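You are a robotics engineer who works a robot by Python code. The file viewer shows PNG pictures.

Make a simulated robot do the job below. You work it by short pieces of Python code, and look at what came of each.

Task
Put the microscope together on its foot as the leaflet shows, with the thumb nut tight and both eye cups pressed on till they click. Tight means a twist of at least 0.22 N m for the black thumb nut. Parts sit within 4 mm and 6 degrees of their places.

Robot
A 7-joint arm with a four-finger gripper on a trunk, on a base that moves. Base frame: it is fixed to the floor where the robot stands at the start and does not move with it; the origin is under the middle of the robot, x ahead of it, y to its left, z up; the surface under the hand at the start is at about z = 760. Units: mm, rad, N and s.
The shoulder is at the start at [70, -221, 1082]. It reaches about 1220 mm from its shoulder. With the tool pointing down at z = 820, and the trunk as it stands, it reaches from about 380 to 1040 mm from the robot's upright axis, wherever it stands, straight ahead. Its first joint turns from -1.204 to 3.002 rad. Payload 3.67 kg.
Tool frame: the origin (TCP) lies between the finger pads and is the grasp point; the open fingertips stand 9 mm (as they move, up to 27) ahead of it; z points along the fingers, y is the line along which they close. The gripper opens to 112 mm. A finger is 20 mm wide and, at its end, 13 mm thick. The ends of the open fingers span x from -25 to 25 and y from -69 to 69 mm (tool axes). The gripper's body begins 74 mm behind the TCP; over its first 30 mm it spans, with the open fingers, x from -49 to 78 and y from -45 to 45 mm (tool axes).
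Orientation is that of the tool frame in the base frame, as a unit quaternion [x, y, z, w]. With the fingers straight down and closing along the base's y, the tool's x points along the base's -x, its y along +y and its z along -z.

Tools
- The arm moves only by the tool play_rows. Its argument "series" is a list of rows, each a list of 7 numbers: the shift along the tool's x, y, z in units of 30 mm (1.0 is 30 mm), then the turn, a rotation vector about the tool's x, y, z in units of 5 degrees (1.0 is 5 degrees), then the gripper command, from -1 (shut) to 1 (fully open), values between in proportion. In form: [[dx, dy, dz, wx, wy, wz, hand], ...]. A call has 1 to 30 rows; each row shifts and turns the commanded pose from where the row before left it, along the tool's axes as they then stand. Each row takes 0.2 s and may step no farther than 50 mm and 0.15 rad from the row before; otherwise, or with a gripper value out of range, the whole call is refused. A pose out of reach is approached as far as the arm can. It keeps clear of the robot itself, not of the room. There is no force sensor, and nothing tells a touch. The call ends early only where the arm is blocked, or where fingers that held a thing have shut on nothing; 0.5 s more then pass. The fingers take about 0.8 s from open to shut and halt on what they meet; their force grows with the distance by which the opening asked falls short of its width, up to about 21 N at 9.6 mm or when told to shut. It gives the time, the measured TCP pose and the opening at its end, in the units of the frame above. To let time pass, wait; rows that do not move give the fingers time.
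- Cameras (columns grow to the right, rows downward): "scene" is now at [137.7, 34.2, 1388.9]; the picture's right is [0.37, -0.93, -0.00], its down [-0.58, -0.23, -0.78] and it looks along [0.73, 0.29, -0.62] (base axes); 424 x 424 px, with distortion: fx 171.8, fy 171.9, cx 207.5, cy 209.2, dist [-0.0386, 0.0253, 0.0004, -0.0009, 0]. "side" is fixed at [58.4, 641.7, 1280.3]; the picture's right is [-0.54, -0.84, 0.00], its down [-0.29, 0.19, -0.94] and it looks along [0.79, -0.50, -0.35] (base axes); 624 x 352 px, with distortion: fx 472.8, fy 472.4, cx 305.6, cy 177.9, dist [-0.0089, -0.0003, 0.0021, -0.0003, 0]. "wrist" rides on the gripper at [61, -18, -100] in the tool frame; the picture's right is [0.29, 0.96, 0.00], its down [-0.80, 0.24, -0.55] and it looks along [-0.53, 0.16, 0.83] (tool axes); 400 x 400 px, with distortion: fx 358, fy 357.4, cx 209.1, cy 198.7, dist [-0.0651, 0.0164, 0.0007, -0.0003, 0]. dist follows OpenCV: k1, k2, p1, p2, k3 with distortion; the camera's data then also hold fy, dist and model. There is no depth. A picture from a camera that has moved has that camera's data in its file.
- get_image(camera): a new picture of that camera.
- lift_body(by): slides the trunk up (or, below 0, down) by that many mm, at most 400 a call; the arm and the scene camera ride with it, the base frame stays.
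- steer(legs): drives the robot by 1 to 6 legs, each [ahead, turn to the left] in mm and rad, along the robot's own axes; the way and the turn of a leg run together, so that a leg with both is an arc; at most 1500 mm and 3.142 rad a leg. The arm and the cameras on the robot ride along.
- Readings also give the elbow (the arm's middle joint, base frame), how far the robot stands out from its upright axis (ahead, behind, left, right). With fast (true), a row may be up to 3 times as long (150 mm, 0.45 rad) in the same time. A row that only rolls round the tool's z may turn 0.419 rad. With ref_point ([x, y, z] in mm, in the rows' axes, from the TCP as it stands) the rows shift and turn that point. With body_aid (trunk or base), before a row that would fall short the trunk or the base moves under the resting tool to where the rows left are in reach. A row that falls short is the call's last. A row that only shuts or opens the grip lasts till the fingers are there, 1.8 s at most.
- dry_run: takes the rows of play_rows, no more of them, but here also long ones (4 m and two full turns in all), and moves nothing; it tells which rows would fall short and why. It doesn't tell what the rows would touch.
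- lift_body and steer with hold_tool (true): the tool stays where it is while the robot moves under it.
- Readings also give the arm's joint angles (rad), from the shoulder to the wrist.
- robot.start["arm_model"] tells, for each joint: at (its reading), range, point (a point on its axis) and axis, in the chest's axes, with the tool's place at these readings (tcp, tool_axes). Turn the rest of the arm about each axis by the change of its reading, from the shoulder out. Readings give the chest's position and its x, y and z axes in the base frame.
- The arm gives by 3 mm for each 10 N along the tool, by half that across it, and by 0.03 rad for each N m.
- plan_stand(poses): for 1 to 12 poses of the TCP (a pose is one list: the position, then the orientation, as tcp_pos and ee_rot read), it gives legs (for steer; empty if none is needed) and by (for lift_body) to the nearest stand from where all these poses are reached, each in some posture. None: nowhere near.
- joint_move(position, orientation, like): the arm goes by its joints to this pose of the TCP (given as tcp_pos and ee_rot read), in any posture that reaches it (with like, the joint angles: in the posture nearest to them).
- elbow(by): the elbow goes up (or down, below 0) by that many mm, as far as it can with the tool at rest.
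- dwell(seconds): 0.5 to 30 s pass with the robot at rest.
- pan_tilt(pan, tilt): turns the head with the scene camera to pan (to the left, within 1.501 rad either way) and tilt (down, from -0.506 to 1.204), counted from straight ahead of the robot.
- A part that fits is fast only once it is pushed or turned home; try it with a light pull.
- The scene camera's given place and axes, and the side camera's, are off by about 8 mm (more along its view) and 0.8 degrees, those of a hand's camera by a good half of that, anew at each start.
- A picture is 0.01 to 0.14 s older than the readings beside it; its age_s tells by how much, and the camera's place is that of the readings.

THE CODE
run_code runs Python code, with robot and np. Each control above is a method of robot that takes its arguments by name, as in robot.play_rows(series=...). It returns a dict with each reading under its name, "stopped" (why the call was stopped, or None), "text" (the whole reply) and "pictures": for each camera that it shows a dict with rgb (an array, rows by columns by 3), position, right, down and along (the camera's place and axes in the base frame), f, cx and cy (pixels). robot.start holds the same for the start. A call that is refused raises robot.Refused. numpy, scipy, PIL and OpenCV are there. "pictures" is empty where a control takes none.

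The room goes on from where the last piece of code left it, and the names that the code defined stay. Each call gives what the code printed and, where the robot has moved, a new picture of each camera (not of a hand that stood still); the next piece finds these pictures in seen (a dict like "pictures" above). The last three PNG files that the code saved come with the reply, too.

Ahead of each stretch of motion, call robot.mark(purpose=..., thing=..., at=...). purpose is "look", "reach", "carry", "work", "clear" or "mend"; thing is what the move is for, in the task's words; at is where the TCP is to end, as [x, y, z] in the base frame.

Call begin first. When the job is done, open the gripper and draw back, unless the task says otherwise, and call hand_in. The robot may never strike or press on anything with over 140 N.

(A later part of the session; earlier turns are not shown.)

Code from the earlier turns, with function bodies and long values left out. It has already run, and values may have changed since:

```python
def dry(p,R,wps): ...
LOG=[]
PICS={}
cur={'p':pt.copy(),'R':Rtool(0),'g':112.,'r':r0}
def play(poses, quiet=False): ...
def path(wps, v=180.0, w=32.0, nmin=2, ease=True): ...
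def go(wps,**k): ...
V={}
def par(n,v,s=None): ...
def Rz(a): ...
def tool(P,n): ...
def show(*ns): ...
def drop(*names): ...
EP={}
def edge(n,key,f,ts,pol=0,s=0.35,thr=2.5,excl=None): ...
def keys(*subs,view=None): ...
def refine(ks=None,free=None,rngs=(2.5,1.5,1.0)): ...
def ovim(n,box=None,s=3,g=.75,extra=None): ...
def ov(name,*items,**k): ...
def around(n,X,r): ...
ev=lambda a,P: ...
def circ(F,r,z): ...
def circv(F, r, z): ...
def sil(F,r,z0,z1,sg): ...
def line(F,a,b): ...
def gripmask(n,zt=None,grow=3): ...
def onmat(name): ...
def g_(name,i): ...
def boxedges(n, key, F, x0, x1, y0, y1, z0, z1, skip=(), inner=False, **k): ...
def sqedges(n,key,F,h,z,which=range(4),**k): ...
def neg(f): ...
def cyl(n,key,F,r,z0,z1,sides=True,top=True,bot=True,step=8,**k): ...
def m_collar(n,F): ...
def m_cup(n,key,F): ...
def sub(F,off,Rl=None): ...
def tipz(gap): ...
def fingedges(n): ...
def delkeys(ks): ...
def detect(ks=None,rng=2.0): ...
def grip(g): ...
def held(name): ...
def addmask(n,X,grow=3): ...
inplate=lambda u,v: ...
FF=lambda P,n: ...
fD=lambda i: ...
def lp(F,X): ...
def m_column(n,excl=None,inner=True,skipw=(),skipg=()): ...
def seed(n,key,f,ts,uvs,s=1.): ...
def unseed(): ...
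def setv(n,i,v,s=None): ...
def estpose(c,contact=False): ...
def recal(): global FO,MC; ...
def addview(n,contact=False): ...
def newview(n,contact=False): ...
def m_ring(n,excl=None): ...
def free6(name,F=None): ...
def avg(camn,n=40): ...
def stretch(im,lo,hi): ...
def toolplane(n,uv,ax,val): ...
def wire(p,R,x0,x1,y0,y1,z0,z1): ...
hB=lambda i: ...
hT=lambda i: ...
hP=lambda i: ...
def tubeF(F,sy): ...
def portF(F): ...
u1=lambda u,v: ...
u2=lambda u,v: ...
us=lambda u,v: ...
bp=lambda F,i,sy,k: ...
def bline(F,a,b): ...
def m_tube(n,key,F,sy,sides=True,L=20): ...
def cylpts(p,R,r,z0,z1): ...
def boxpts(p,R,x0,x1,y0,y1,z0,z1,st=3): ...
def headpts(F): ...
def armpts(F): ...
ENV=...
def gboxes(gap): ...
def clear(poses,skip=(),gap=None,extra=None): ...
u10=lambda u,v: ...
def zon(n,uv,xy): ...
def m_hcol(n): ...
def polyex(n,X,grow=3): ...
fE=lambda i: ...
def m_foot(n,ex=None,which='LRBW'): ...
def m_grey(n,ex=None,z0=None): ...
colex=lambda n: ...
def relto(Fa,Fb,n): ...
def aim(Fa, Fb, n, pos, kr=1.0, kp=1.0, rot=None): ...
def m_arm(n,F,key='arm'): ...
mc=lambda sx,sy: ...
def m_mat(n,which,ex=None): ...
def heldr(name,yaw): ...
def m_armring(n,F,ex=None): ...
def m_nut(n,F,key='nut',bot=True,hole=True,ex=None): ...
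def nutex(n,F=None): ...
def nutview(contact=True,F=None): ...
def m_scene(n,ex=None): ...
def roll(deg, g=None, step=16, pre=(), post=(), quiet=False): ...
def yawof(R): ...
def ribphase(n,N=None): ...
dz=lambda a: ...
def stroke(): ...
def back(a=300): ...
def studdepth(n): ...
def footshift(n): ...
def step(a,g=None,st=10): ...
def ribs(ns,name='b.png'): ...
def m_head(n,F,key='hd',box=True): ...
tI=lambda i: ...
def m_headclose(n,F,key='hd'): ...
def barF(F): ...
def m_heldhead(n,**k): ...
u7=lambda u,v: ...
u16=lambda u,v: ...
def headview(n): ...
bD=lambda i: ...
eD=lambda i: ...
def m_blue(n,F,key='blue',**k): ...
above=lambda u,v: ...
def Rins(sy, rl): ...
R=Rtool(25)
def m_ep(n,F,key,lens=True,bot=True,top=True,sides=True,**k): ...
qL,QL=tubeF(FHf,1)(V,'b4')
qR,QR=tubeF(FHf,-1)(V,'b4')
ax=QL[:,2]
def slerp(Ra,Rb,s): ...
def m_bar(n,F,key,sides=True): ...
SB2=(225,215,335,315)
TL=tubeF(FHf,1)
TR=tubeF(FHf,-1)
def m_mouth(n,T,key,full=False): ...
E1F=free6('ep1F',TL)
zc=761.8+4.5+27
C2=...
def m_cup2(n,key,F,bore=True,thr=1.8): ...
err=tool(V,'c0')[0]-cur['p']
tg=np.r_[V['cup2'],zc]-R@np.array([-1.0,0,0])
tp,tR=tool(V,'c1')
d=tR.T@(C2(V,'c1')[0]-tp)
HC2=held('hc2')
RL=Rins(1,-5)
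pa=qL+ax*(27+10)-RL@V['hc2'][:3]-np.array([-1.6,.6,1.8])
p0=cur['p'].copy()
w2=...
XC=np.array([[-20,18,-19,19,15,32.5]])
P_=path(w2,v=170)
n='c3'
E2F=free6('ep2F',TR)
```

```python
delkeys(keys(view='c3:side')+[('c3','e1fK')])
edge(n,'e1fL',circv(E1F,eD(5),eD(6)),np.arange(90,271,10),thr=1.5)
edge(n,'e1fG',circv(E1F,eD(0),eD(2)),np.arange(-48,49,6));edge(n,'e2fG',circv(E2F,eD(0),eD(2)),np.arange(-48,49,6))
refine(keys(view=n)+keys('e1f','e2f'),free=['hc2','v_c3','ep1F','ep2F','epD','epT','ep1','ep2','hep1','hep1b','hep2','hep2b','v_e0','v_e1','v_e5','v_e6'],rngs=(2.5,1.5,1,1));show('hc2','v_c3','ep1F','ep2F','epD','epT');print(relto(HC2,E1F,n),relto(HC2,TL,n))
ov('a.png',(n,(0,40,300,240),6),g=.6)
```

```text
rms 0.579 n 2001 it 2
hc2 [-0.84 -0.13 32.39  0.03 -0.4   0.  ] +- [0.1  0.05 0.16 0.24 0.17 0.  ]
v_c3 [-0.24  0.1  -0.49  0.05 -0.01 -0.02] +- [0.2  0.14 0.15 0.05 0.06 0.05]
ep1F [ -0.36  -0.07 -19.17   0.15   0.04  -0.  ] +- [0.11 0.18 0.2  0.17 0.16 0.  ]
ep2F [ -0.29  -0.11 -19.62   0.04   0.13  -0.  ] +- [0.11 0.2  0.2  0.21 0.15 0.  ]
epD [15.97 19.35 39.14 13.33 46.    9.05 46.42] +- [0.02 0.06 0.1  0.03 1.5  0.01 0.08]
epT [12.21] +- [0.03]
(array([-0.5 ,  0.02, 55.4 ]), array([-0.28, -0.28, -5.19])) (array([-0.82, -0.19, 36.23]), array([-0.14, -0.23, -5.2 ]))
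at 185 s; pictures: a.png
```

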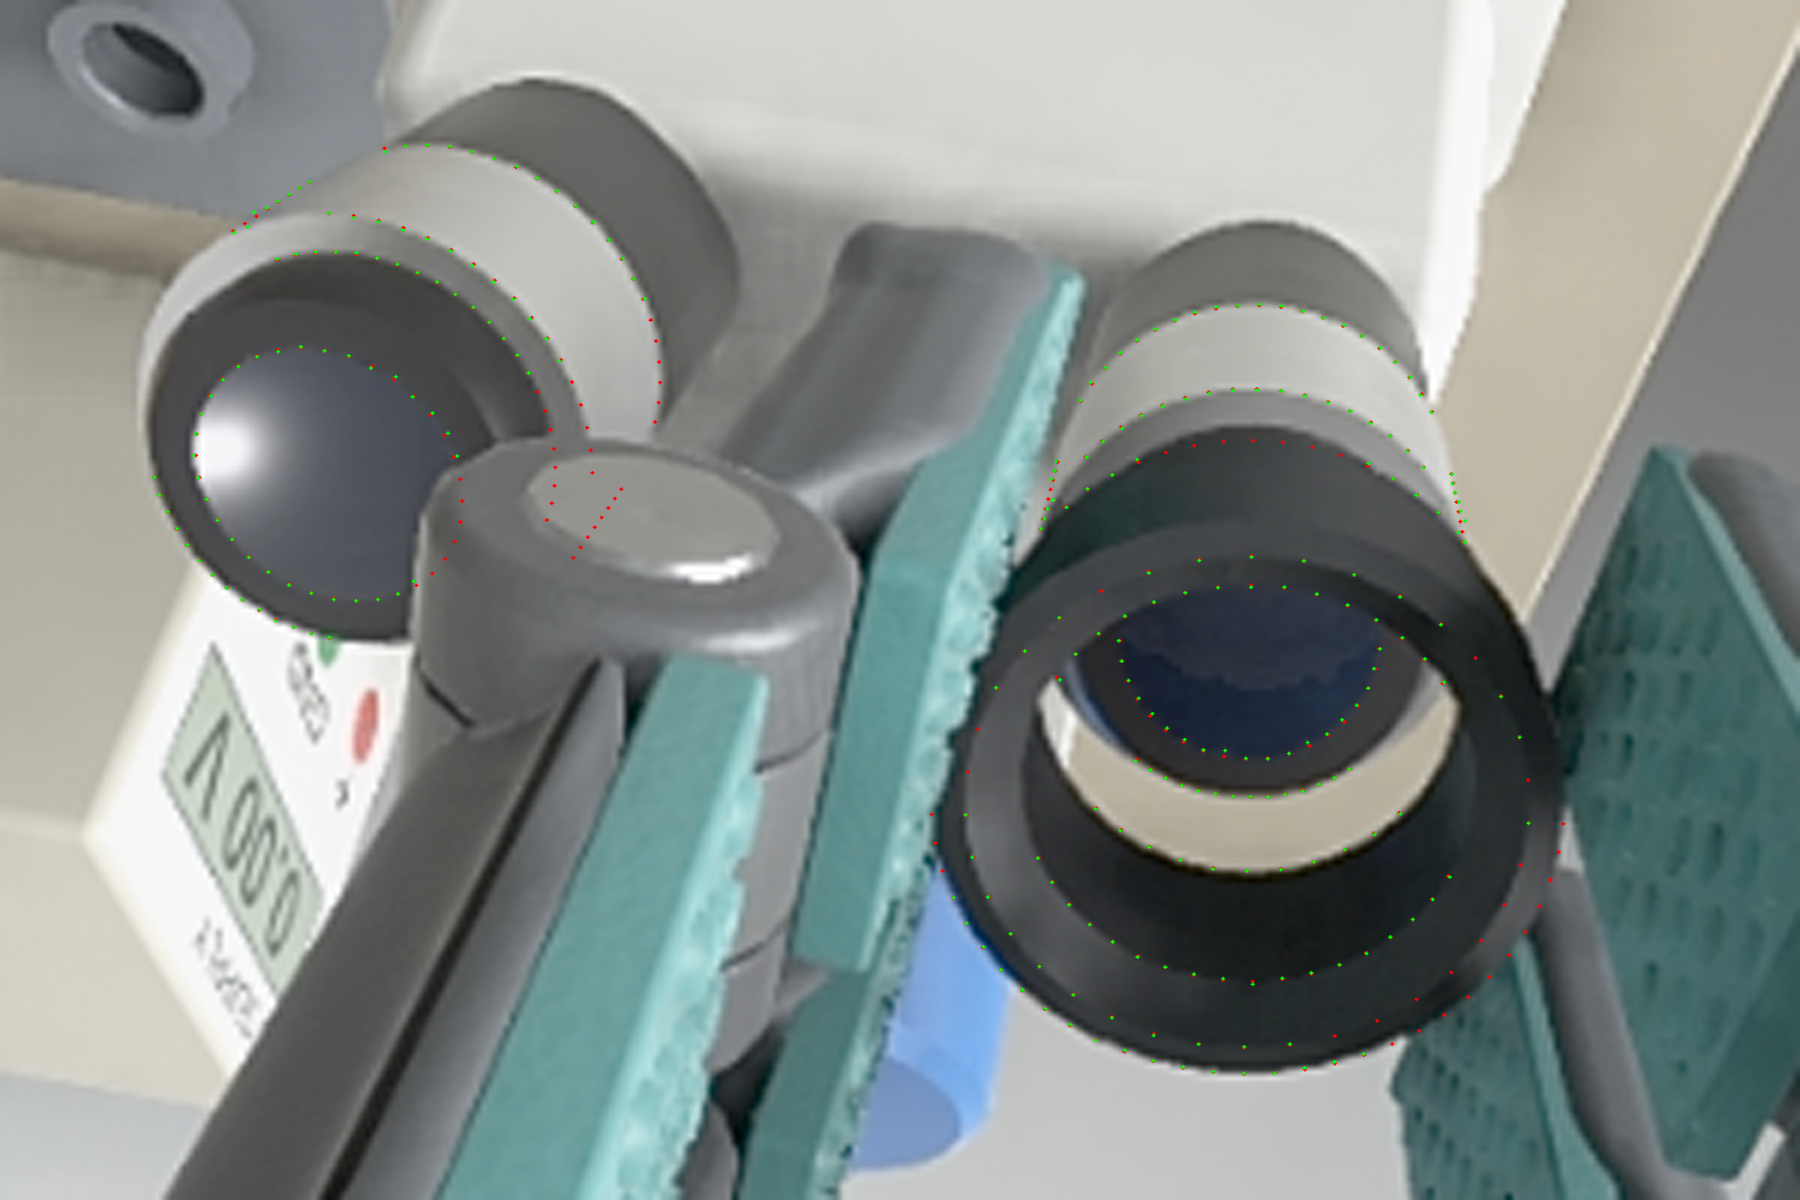

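```python
p1,R1=aim(HC2,E1F,'c3',[-.1,0,48],kr=.5,rot=Rz(-5));pH,_=aim(HC2,E1F,'c3',[-.1,0,39.1],kr=.5,rot=Rz(-5));p2=pH-ax*4.5
robot.mark(purpose='work',thing='eye cup',at=[float(x) for x in qL+ax*(19.8+32.3)])
go([(p1,R1),(p2,R1)],v=16)
def cupview(n,Fe,key,h0,other=None):
    newview(n,contact=True);par('h_'+n,h0,[1,1,6,2,2,.001]);H=held('h_'+n);m_cup2(n,'hc',H,bore=False)
    edge(n,key+'B',circv(Fe,eD(0),eD(1)),np.arange(-54,55,6))
    if other: other(n)
    refine(keys(view=n),free=['h_'+n,'v_'+n],rngs=(3,2,1.5,1));show('h_'+n,'v_'+n)
    print('cup in ep frame',relto(H,Fe,n),'err in tube frame',QL.T@(tool(V,n)[0]-cur['p']));return H
def oth2(n): m_ep(n,E2F,'e2f',thr=2)
H=cupview('c4',E1F,'e1f',V['hc2'],oth2);print('free err',QL.T@(tool(V,'c3')[0]-PICS['c3']['cp']))
ov('a.png',('c4',(0,40,300,280),4),('c4:side',(240,210,330,305),8),g=.6)
```

```text
t 186.9 tcp [447.1, 417.1, 1040.6] err [-3.52  0.1   5.05] rot err deg [ 0.   -0.14 -0.22] gap 35.9 stop None q [2.227, -0.225, 1.473, 1.824, -1.538, -1.21, 1.761]
rms 0.351 n 196 it 1
h_c4 [-0.83 -0.15 32.43  0.05 -0.23  0.  ] +- [0.1  0.08 0.15 0.35 0.23 0.  ]
v_c4 [-0.15 -0.38  0.37 -0.02 -0.01  0.  ] +- [0.12 0.06 0.09 0.05 0.06 0.05]
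cup in ep frame (array([ 0.15,  0.08, 39.44]), array([-0.29, -0.24, -5.09])) err in tube frame [-0.8   1.26  6.31]
free err [-0.91  1.08  1.43]
at 187 s; pictures: scene, wrist, side, a.png
```

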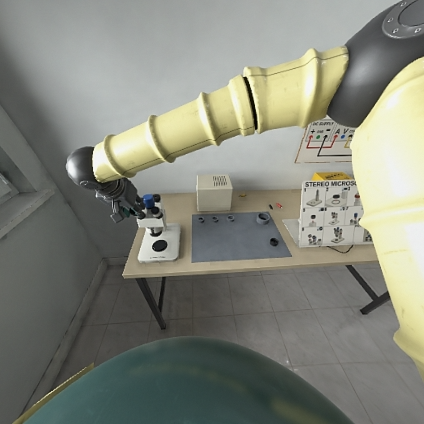

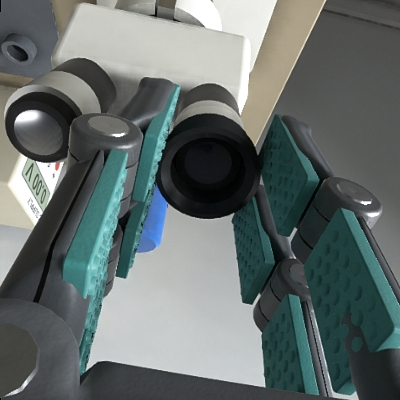

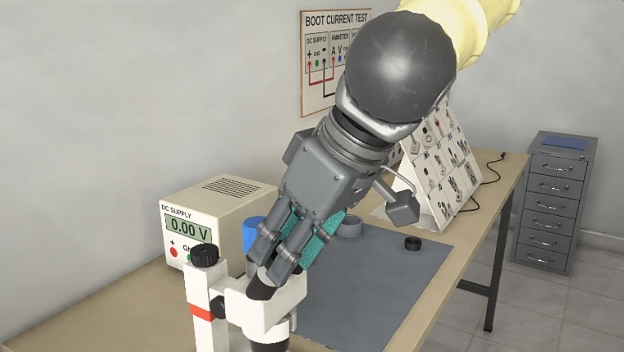

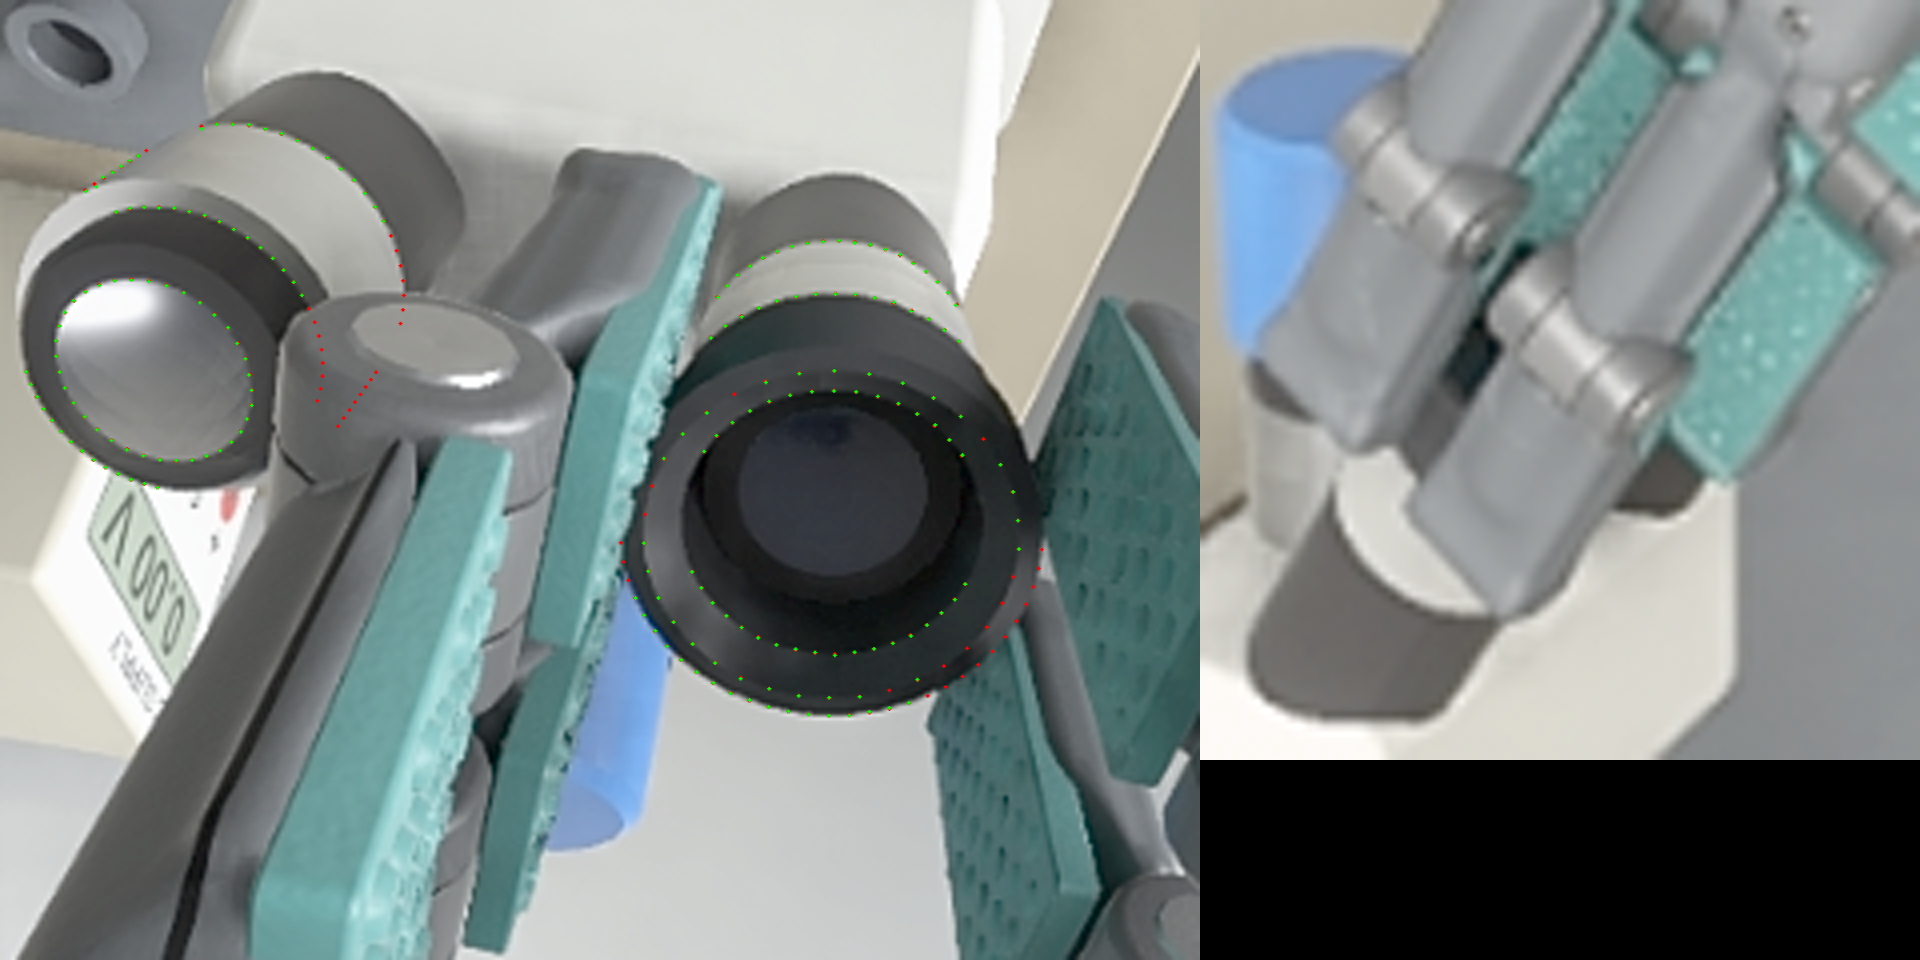

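```python
go([(pH+ax*3.3,R1)],v=16)
newview('c5',contact=True)
def lensfit(n,h0):
    par('he_'+n,[h0[0],h0[1],h0[2]+39.2,h0[3],h0[4],0],[.25,.25,6,.5,.5,.001]);E=held('he_'+n)
    delkeys(keys('e1fB','e2fBx',view=n))
    edge(n,'lfL',circv(E,eD(5),eD(6)),np.arange(30,331,10),thr=1.2);edge(n,'lfB',circv(E,eD(0),eD(1)),np.arange(-54,55,6))
    refine(keys('lf',view=n),free=['he_'+n],rngs=(4,2.5,1.5,1));print(n,'eyepiece in tool',V['he_'+n],'cup above ep origin',V['he_'+n][2]-h0[2])
n='c5';par('h_'+n,V['h_c4'],[1,1,6,2,2,.001]);H=held('h_'+n);m_cup2(n,'hc',H,bore=False);oth2(n)
refine(keys(view=n),free=['h_'+n,'v_'+n],rngs=(3,2,1.5,1));show('h_'+n);print(relto(H,E1F,n),QL.T@(tool(V,n)[0]-cur['p']))
lensfit('c4',V['h_c4']);lensfit('c5',V['h_c5'])
ov('a.png',('c4',(140,70,280,230),5),('c5',(140,70,280,230),5),g=.55);ov('b.png',('c4:side',(240,240,300,305),12),('c5:side',(240,240,300,305),12),g=.7)
```

```text
t 188.1 tcp [445.0, 416.3, 1043.3] err [-2.08  0.95  1.  ] rot err deg [-0.11 -0.02 -0.37] gap 35.9 stop None q [2.224, -0.222, 1.484, 1.824, -1.536, -1.222, 1.758]
rms 0.397 n 175 it 2
h_c5 [-0.83 -0.15 32.43  0.06 -0.26  0.  ] +- [0.1  0.08 0.15 0.36 0.23 0.  ]
(array([ 0.44,  0.37, 42.77]), array([-0.38, -0.09, -5.1 ])) [-0.41  1.57  1.84]
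rms 0.298 n 50 it 0
c4 eyepiece in tool [-0.85 -0.15 72.31  0.01 -0.07 -0.  ] cup above ep origin 39.88556217370266
rms 0.311 n 50 it 0
c5 eyepiece in tool [-0.94 -0.12 72.35 -0.01 -0.16 -0.  ] cup above ep origin 39.91926693418075
at 188 s; pictures: scene, wrist, side, a.png, b.png
```

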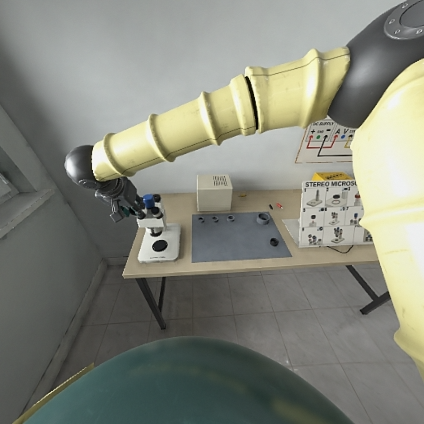

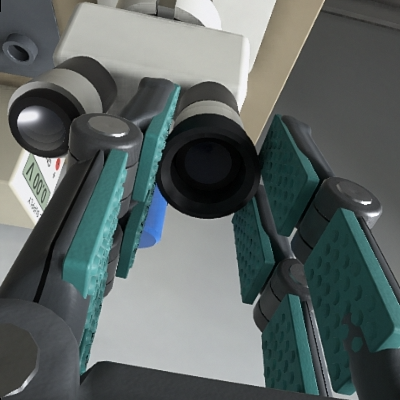

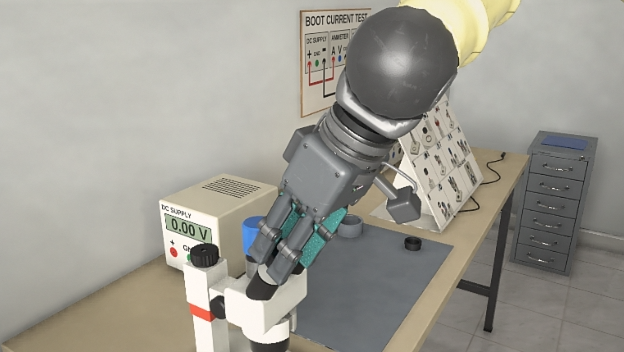

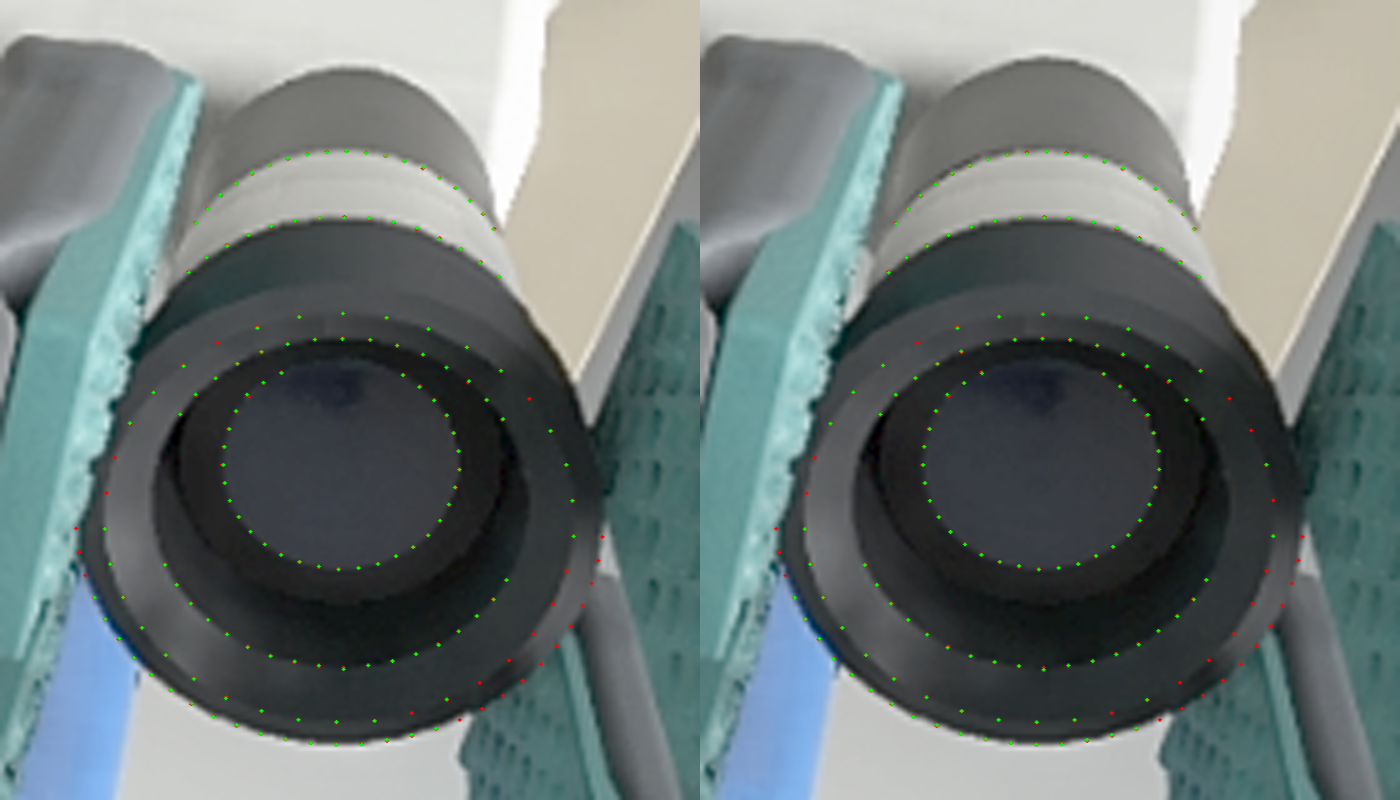

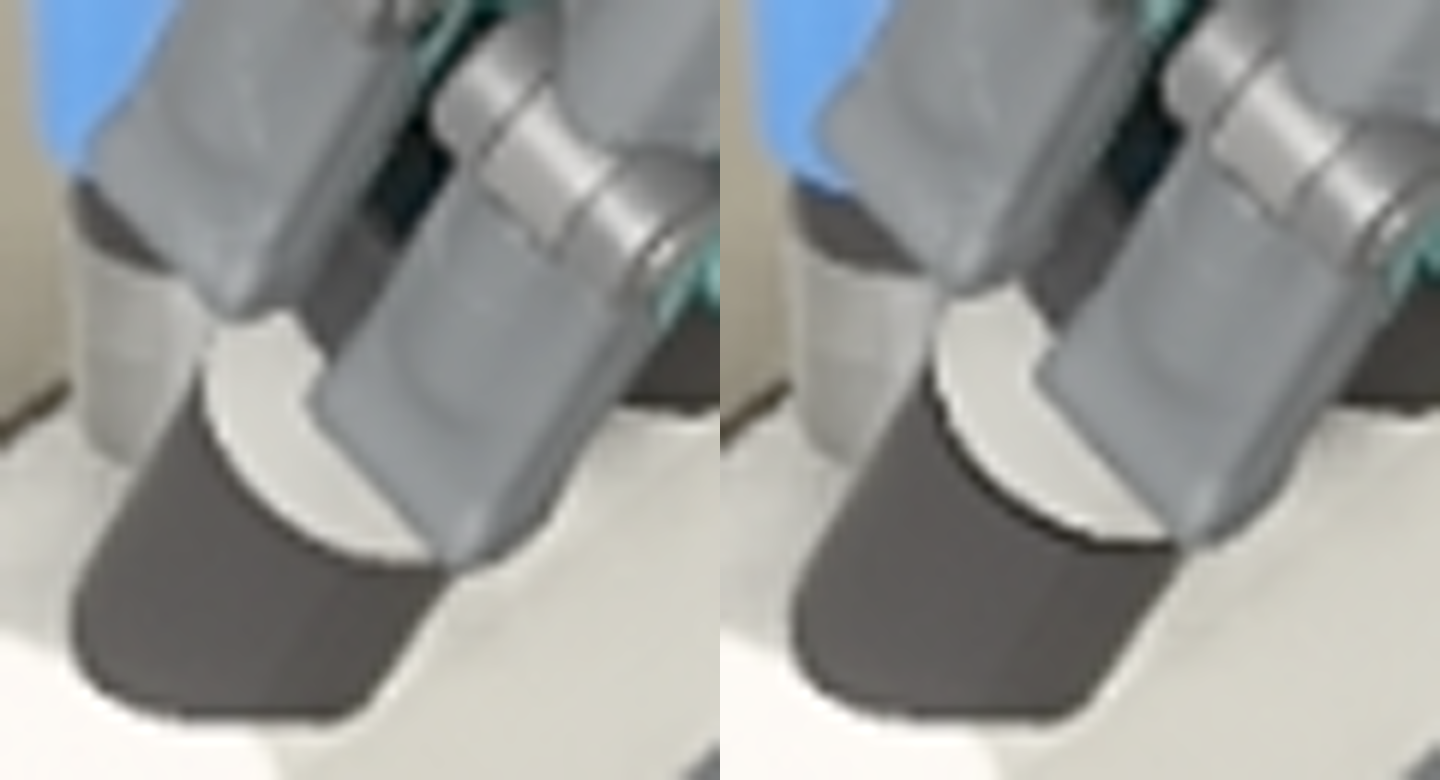

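```python
go([(pH-ax*7,R1)],v=16)
n='c6';newview(n,contact=True);par('h_'+n,V['h_c4'],[1,1,6,2,2,.001]);H=held('h_'+n);m_cup2(n,'hc',H,bore=False);oth2(n)
refine(keys(view=n),free=['h_'+n,'v_'+n],rngs=(3,2,1.5,1));show('h_'+n,'v_'+n);print(relto(H,E1F,n),QL.T@(tool(V,n)[0]-cur['p']))
lensfit(n,V['h_'+n])
ov('a.png',(n,(140,70,280,230),5),(n+':side',(240,240,300,305),12),g=.6)
```

```text
t 189.3 tcp [446.6, 417.5, 1041.1] err [-5.15 -0.02  7.71] rot err deg [ 0.    0.   -0.34] gap 35.9 stop None q [2.222, -0.225, 1.475, 1.82, -1.541, -1.213, 1.759]
rms 0.419 n 176 it 1
h_c6 [-0.83 -0.15 32.43  0.12 -0.24  0.  ] +- [0.1  0.08 0.15 0.36 0.23 0.  ]
v_c6 [-0.04 -0.92 -0.2  -0.    0.   -0.01] +- [0.17 0.06 0.13 0.06 0.06 0.06]
(array([ 0.44,  0.23, 39.42]), array([-0.35, -0.2 , -5.18])) [-0.48  1.4   8.79]
rms 0.278 n 50 it 0
c6 eyepiece in tool [-0.84 -0.2  72.41  0.12  0.05  0.  ] cup above ep origin 39.98406156835835
at 189 s; pictures: scene, wrist, side, a.png
```

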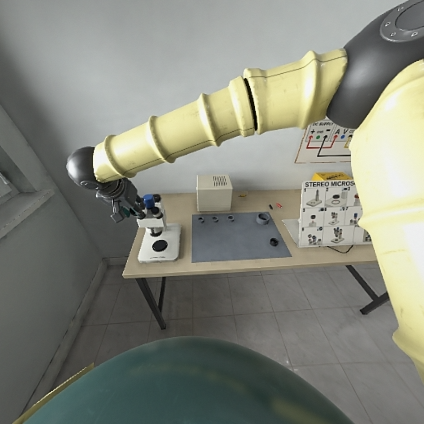

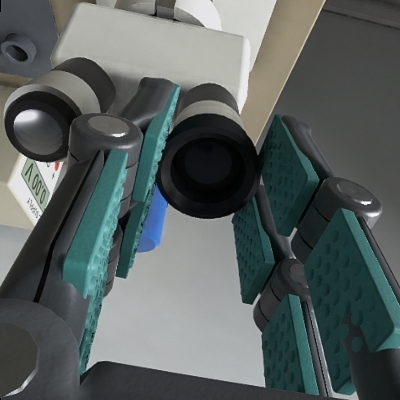

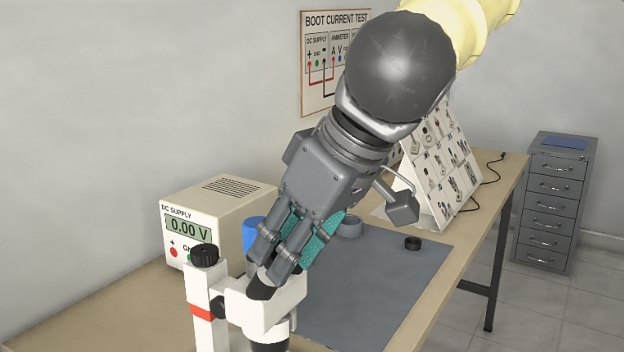

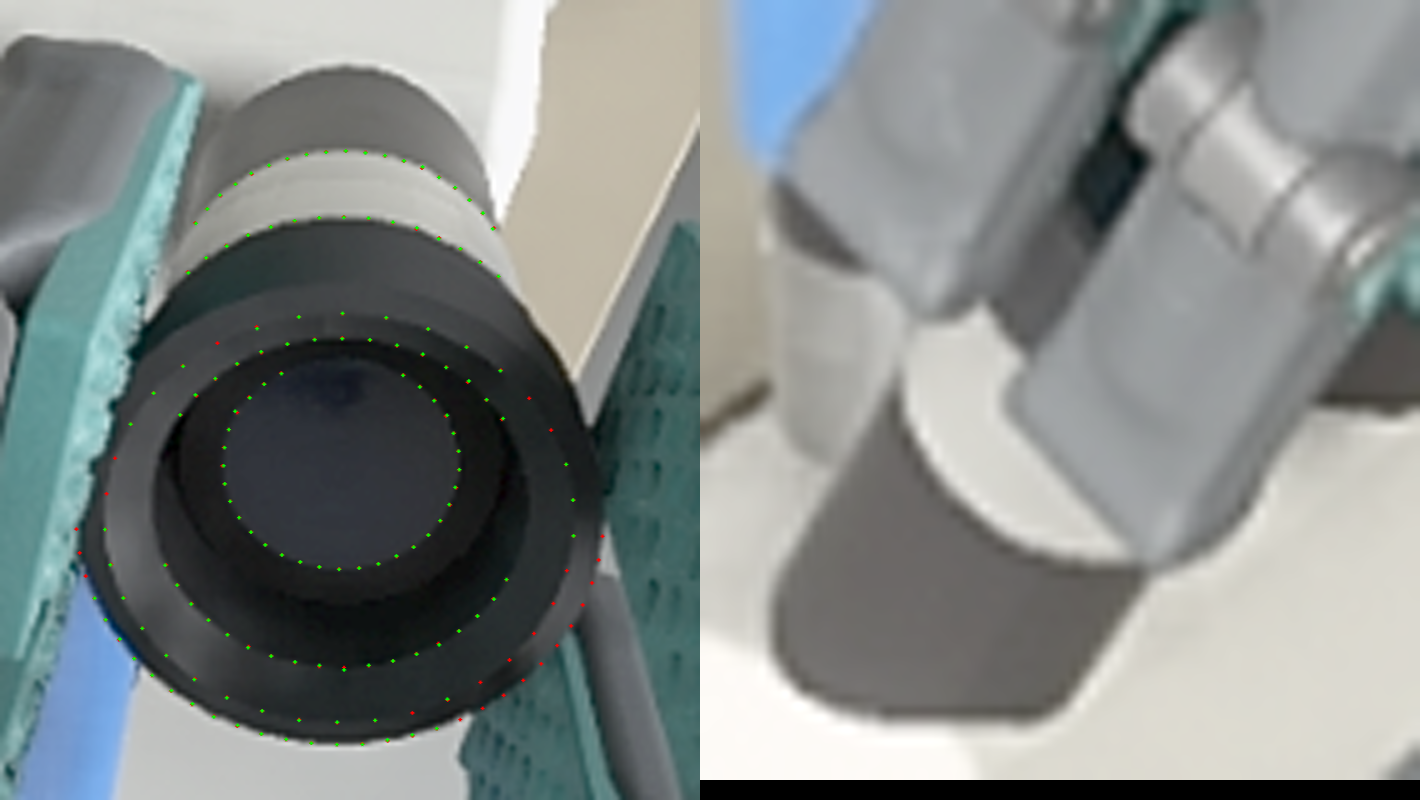

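```python
ENV['cup2']=cylpts(qL,QL,18.9,20,37.3)
a_=np.array([748,-174,760.]);b_=np.array([884,-111,1025.]);d_=np.array([np.cos(np.radians(-65)),np.sin(np.radians(-65)),0])
ENV['leaf']=np.array([a_+(b_-a_)*s+d_*t for s in np.linspace(0,1,30) for t in np.linspace(0,350,20)])
print([ (l[0].round(),l[3].get('elbow')) for l in LOG[-8:-3]])
p0=pH-ax*1.0;R0=cur['R'].copy();out=p0+ax*38
pe=np.r_[V['cup1'],zc+40]-R@np.array([-1.0,0,0])-[-2.4,-.3,1.5]
P0=[(p0,R0,21),(p0,R0,46),(p0+ax*8,R0,46),(p0+ax*24,R0,46),(out,R0,46)]
w1=[(np.array([455,345,1092.]),slerp(R0,R,.12),52),(np.array([560,170,1030.]),slerp(R0,R,.55),56),(np.array([700,-45,920.]),R,56),(pe+[0,0,30],R,56),(pe,R,56)]
sv=dict(cur);cur.update(p=out,g=46);P_=path(w1,v=200);cur.update(sv)
c0=clear(P0[1:],skip=('ep1','cup2'));c1=clear(P_);print(len(P_),c0,c1)
t_=dry(cur['p'],cur['R'],[(a[0],a[1]) for a in P0+P_]);print(t_)
if min(v[0] for v in c1.values())>12 and 'every row' in t_:
    robot.mark(purpose='clear',thing='eye cup',at=[float(x) for x in out]);play(P0)
    robot.mark(purpose='reach',thing='second eye cup',at=[float(x) for x in np.r_[V['cup1'],zc]]);play(P_)
    newview('d0');C1=onmat('cup1');m_cup('d0','cup1',C1)
    ov('a.png',('d0',(120,40,300,200),6),('d0:side',SB2,8),g=.55)
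```

```text
[(array([ 465.,  354., 1058.]), [489.3, -137.2, 1377.4]), (array([750., 151., 833.]), [580.2, -286.4, 1172.2]), (array([751., 152., 792.]), [585.7, -281.7, 1147.5]), (array([751., 152., 792.]), [585.7, -281.7, 1147.5]), (array([ 441.,  412., 1053.]), [466.9, -75.2, 1388.5])]
18 {'head': (24.1, 0, 11), 'blue': (14.6, 0, 6), 'ep2': (11.1, 0, 6)} {'cup1': (28.4, 17, 11), 'cup2': (29.9, 0, 11)}
every row is in reach
t 191.0 tcp [429.4, 408.0, 1073.4] err [-2.41 -0.23  1.91] rot err deg [ 0.    0.   -0.34] gap 46.5 stop None q [2.262, -0.202, 1.525, 1.84, -1.492, -1.244, 1.752]
t 194.9 tcp [727.1, -67.5, 833.0] err [-3.34 -1.49  1.2 ] rot err deg [0.09 0.14 0.18] gap 55.6 stop None q [1.803, 0.585, 1.215, 1.808, -1.428, -1.309, 0.731]
at 195 s; pictures: scene, wrist, side, a.png
```

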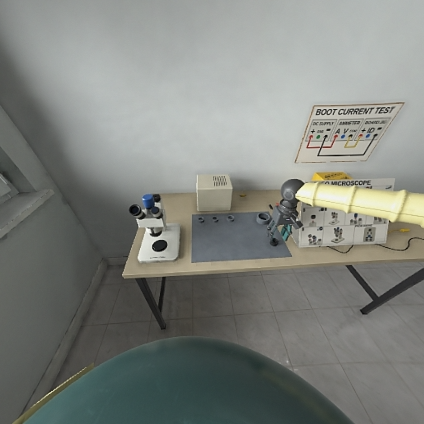

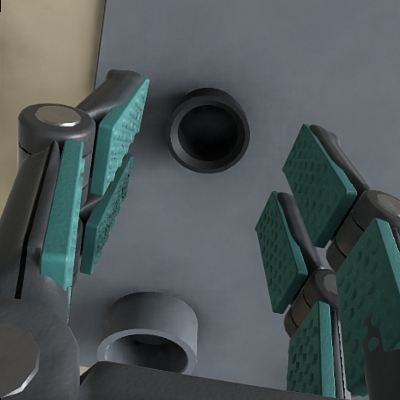

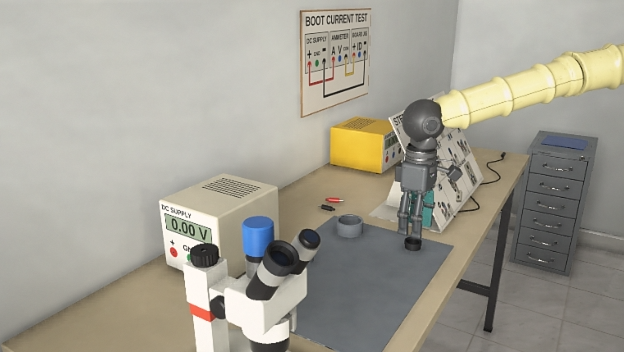

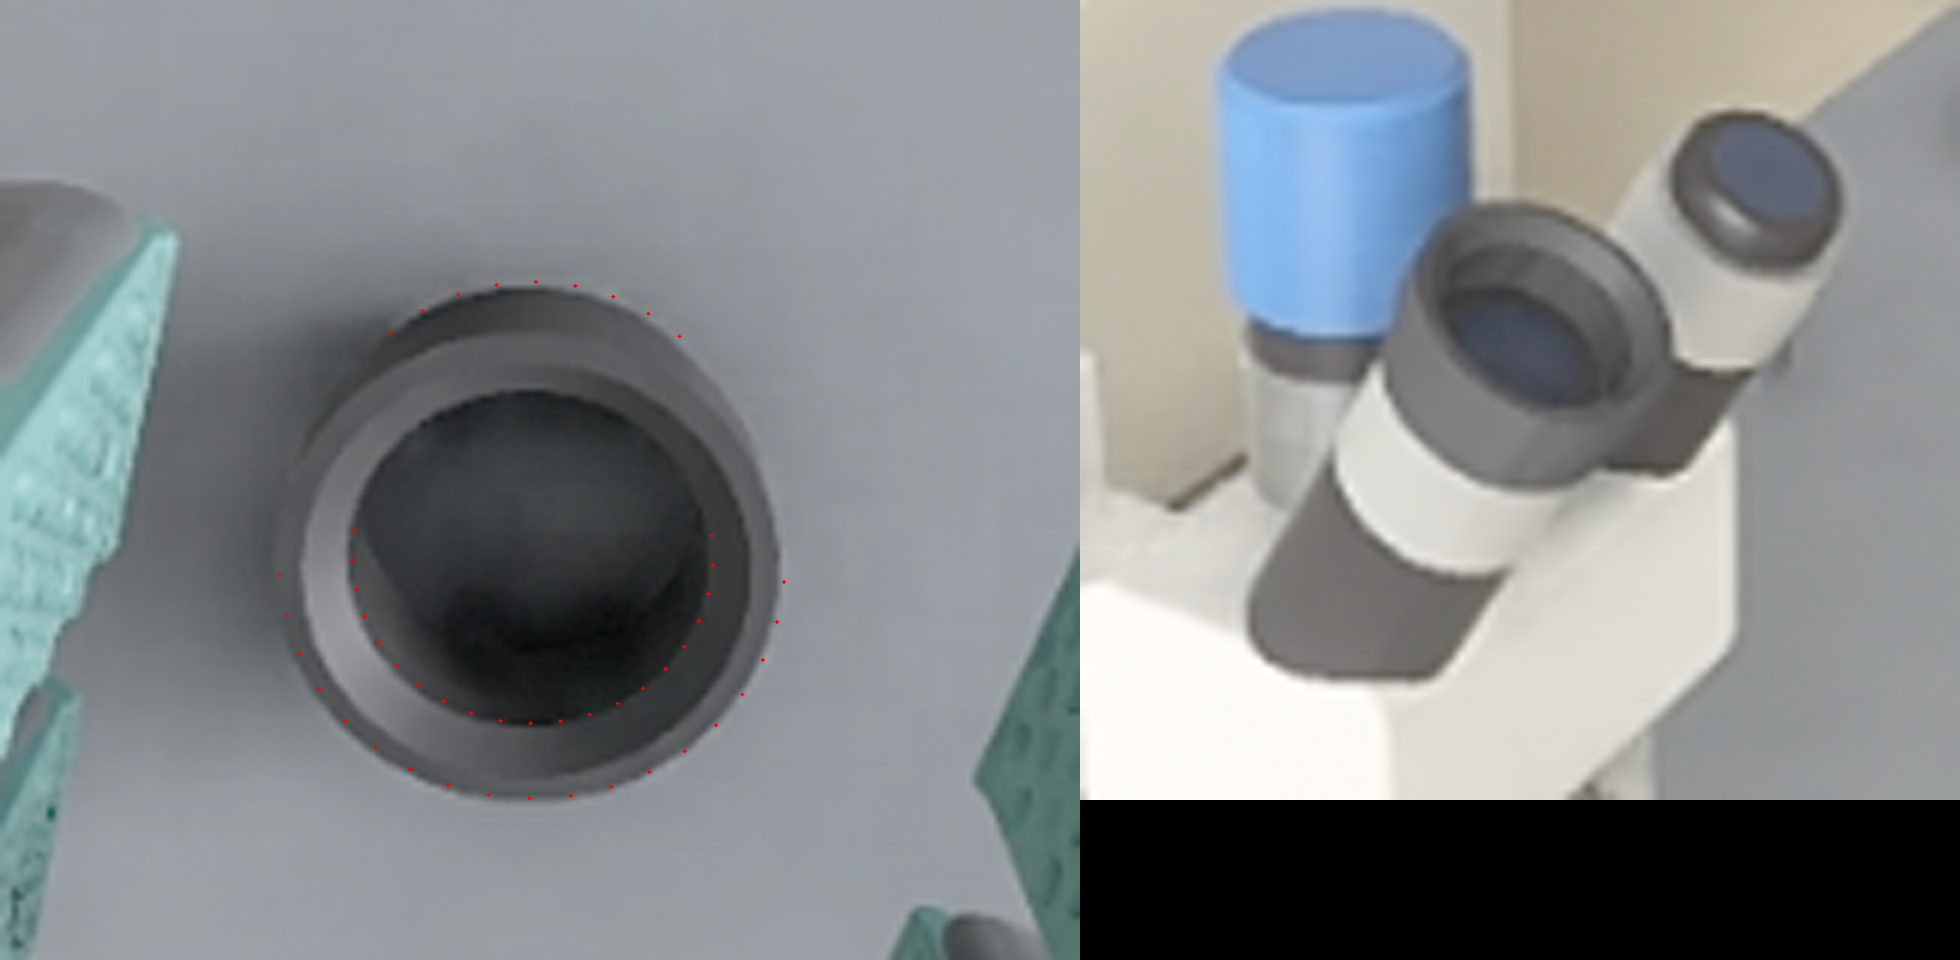

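```python
refine(keys('cup1',view='d0'),free=['cup1','v_d0'],rngs=(3,2,1.5));m_cup2('d0','cup1',C1,bore=False);refine(keys('cup1'),free=['cup1','v_d0'],rngs=(2,1.5,1));show('cup1','v_d0')
err=tool(V,'d0')[0]-cur['p'];print(err)
tg=np.r_[V['cup1'],zc]-R@np.array([-1.0,0,0])
go([(tg-np.array([err[0]*.9,err[1]*.5,1.4]),R,48)],v=80)
newview('d1');m_cup('d1','cup1',C1);refine(keys(view='d1'),free=['v_d1'],rngs=(3,2,1.5));m_cup2('d1','cup1',C1,bore=False)
refine(keys('cup1'),free=['cup1','v_d0','v_d1'],rngs=(2,1.5,1));show('cup1','v_d1')
tp,tR=tool(V,'d1');d=tR.T@(C1(V,'d1')[0]-tp);print('cup in tool',d,len(EP[('d1','cup1T')]))
if abs(d[0]+1)<1.5 and abs(d[1])<1.8 and len(EP[('d1','cup1T')])>18 and 29.5<d[2]<34:
    play([(cur['p'],R,41),(cur['p'],R,21)])
    newview('d2',contact=True);par('hc1',[d[0],0,d[2],0,0,0],[3,1,2,3,3,.001]);HC1=held('hc1');m_cup2('d2','hc1',HC1,bore=False);refine(keys('hc1'),free=['hc1'],rngs=(3,2,1,1));show('hc1')
    for rl in (0,5,10): print(rl,clear([(qR+ax*(19.8+32.3),Rins(-1,rl),45)],skip=('ep2',)))
    RR=Rins(-1,3);pa=qR+ax*(27+11)-RR@V['hc1'][:3]-np.array([-1.6,.5,1.8]);p0=cur['p'].copy()
    w2=[(p0+[0,0,40],R),(np.array([700,-40,900.]),slerp(R,RR,.1)),(np.array([560,150,1050.]),slerp(R,RR,.55)),(np.array([468,300,1105.]),slerp(R,RR,.92)),(pa+ax*34,RR),(pa,RR)]
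    P_=path(w2,v=175);print(len(P_),clear(P_[2:],gap=37,extra=XC,skip=('cup1',)))
    print(dry(cur['p'],cur['R'],[(a[0],a[1]) for a in P_]))
    ov('a.png',('d2',(100,60,320,280),4),g=.55)
```

```text
rms 0.467 n 280 it 0
rms 0.422 n 343 it 0
cup1 [728.91 -65.91] +- [0.05 0.05]
v_d0 [-0.5   0.09 -0.07 -0.01  0.03  0.  ] +- [0.1  0.09 0.18 0.06 0.06 0.06]
[-3.31 -0.69  0.6 ]
t 195.9 tcp [728.2, -67.9, 792.8] err [-2.79 -1.92  0.9 ] rot err deg [0.09 0.14 0.18] gap 49.4 stop None q [1.759, 0.578, 1.19, 1.798, -1.47, -1.271, 0.737]
rms 0.465 n 45 it 1
rms 0.398 n 445 it 0
cup1 [728.91 -65.91] +- [0.05 0.05]
v_d1 [-0.1   0.23  0.32 -0.    0.01  0.  ] +- [0.07 0.07 0.12 0.06 0.06 0.06]
cup in tool [-0.98  1.17 30.98] 25
t 196.9 tcp [728.1, -67.5, 792.6] err [-2.89 -1.52  0.7 ] rot err deg [0.17 0.27 0.18] gap 36.5 stop None q [1.759, 0.578, 1.19, 1.798, -1.47, -1.269, 0.737]
rms 0.288 n 86 it 0
hc1 [-0.8  -0.07 30.76  0.09 -0.43  0.  ] +- [0.1  0.08 0.14 0.35 0.23 0.  ]
0 {'head': (26.2, 0, 6), 'blue': (13.3, 0, 11), 'ep1': (13.6, 0, 11), 'cup2': (9.5, 0, 11)}
5 {'head': (26.2, 0, 6), 'blue': (15.6, 0, 11), 'ep1': (13.3, 0, 11), 'cup2': (9.1, 0, 11)}
10 {'head': (26.2, 0, 6), 'blue': (17.5, 0, 11), 'ep1': (12.7, 0, 11), 'cup2': (8.4, 0, 11)}
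21 {'head': (34.1, 18, 16), 'blue': (22.4, 18, 11), 'ep1': (23.3, 18, 11), 'ep2': (7.1, 18, 16), 'cup2': (14.5, 18, 11)}
every row is in reach
at 197 s; pictures: scene, wrist, side, a.png
```

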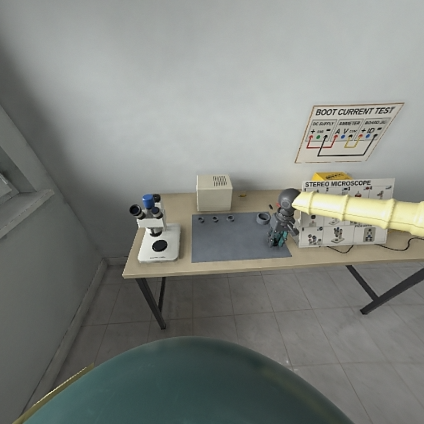

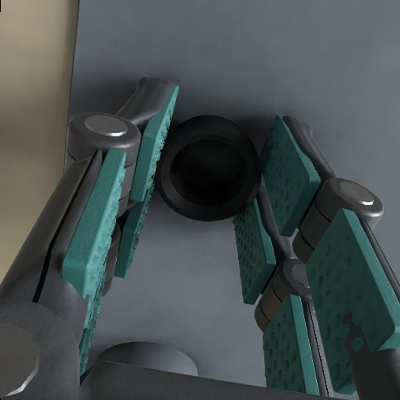

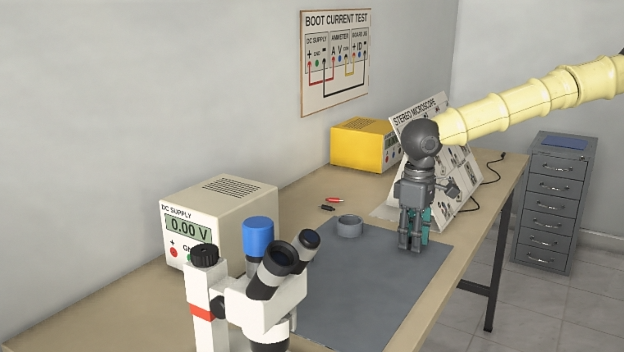

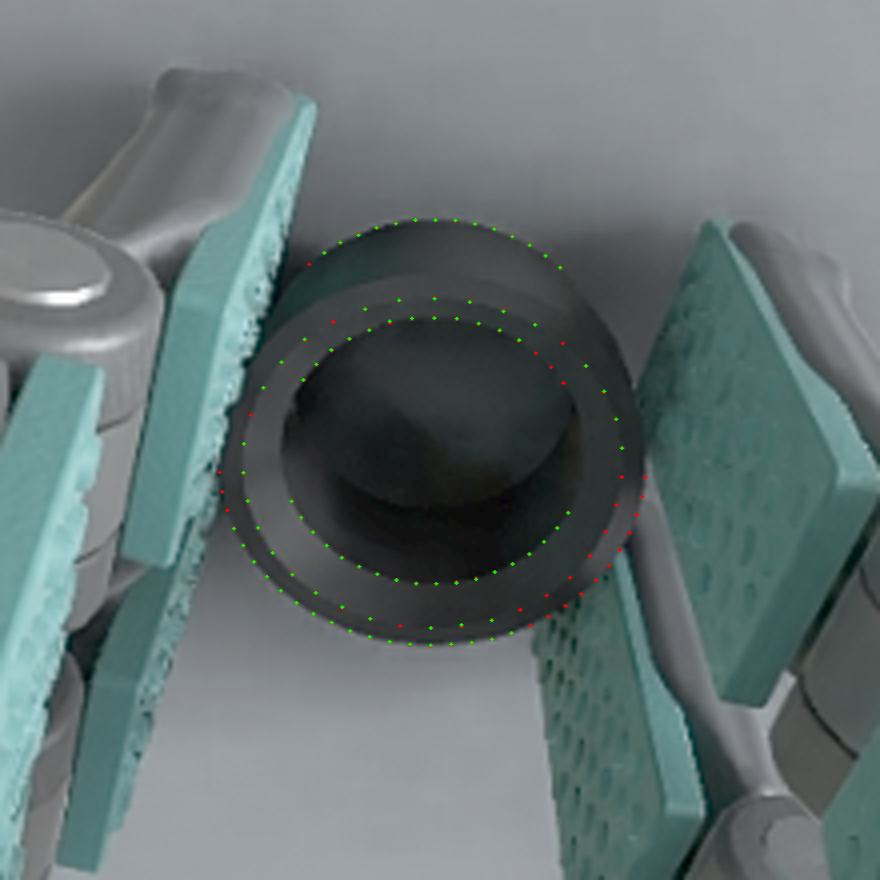

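```python
robot.mark(purpose='carry',thing='second eye cup',at=[float(x) for x in qR+ax*(19.8+30.8)])
play(P_);newview('d3');n='d3'
delkeys(keys('hc1'));m_cup2(n,'hc1',HC1);m_ep(n,E2F,'e2f',thr=2);delkeys([(n,'e2fK'),(n,'hc1B')])
edge(n,'e2fL',circv(E2F,eD(5),eD(6)),np.arange(90,271,10),thr=1.5);edge(n,'e2fG',circv(E2F,eD(0),eD(2)),np.arange(-48,49,6))
edge(n+':side','hc1B',circv(HC1,g_('cupD',2),0),np.arange(-30,31,6))
refine(keys(view=n),free=['hc1','v_d3'],rngs=(3,2,1.5));refine(keys(view=n),free=['hc1','v_d3','ep2F','v_c3','v_c4','v_c5','v_c6'],rngs=(1,1));show('hc1','v_d3','ep2F');print(relto(HC1,E2F,n),relto(HC1,TR,n))
ov('a.png',(n,(120,50,380,250),5),(n+':side',(260,190,350,290),7),g=.6)
```

```text
t 201.5 tcp [468.2, 355.9, 1054.5] err [0.16 1.16 1.69] rot err deg [ 0.05 -0.06 -0.31] gap 36.5 stop None q [2.204, -0.093, 1.484, 1.932, -1.562, -1.234, 1.604]
rms 0.823 n 167 it 1
rms 0.504 n 1310 it 0
hc1 [-0.86 -0.08 30.8   0.26 -0.53 -0.  ] +- [0.15 0.06 0.22 0.25 0.2  0.  ]
v_d3 [-0.08 -0.58  0.12 -0.01 -0.01 -0.01] +- [0.16 0.12 0.14 0.06 0.06 0.06]
ep2F [ -0.29  -0.07 -19.61   0.03   0.15  -0.  ] +- [0.07 0.1  0.1  0.1  0.08 0.  ]
(array([ 1.15, -0.93, 57.22]), array([-0.47, -0.78,  2.77])) (array([ 1.01, -1.03, 37.61]), array([-0.43, -0.63,  2.77]))
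at 202 s; pictures: scene, wrist, side, a.png
```

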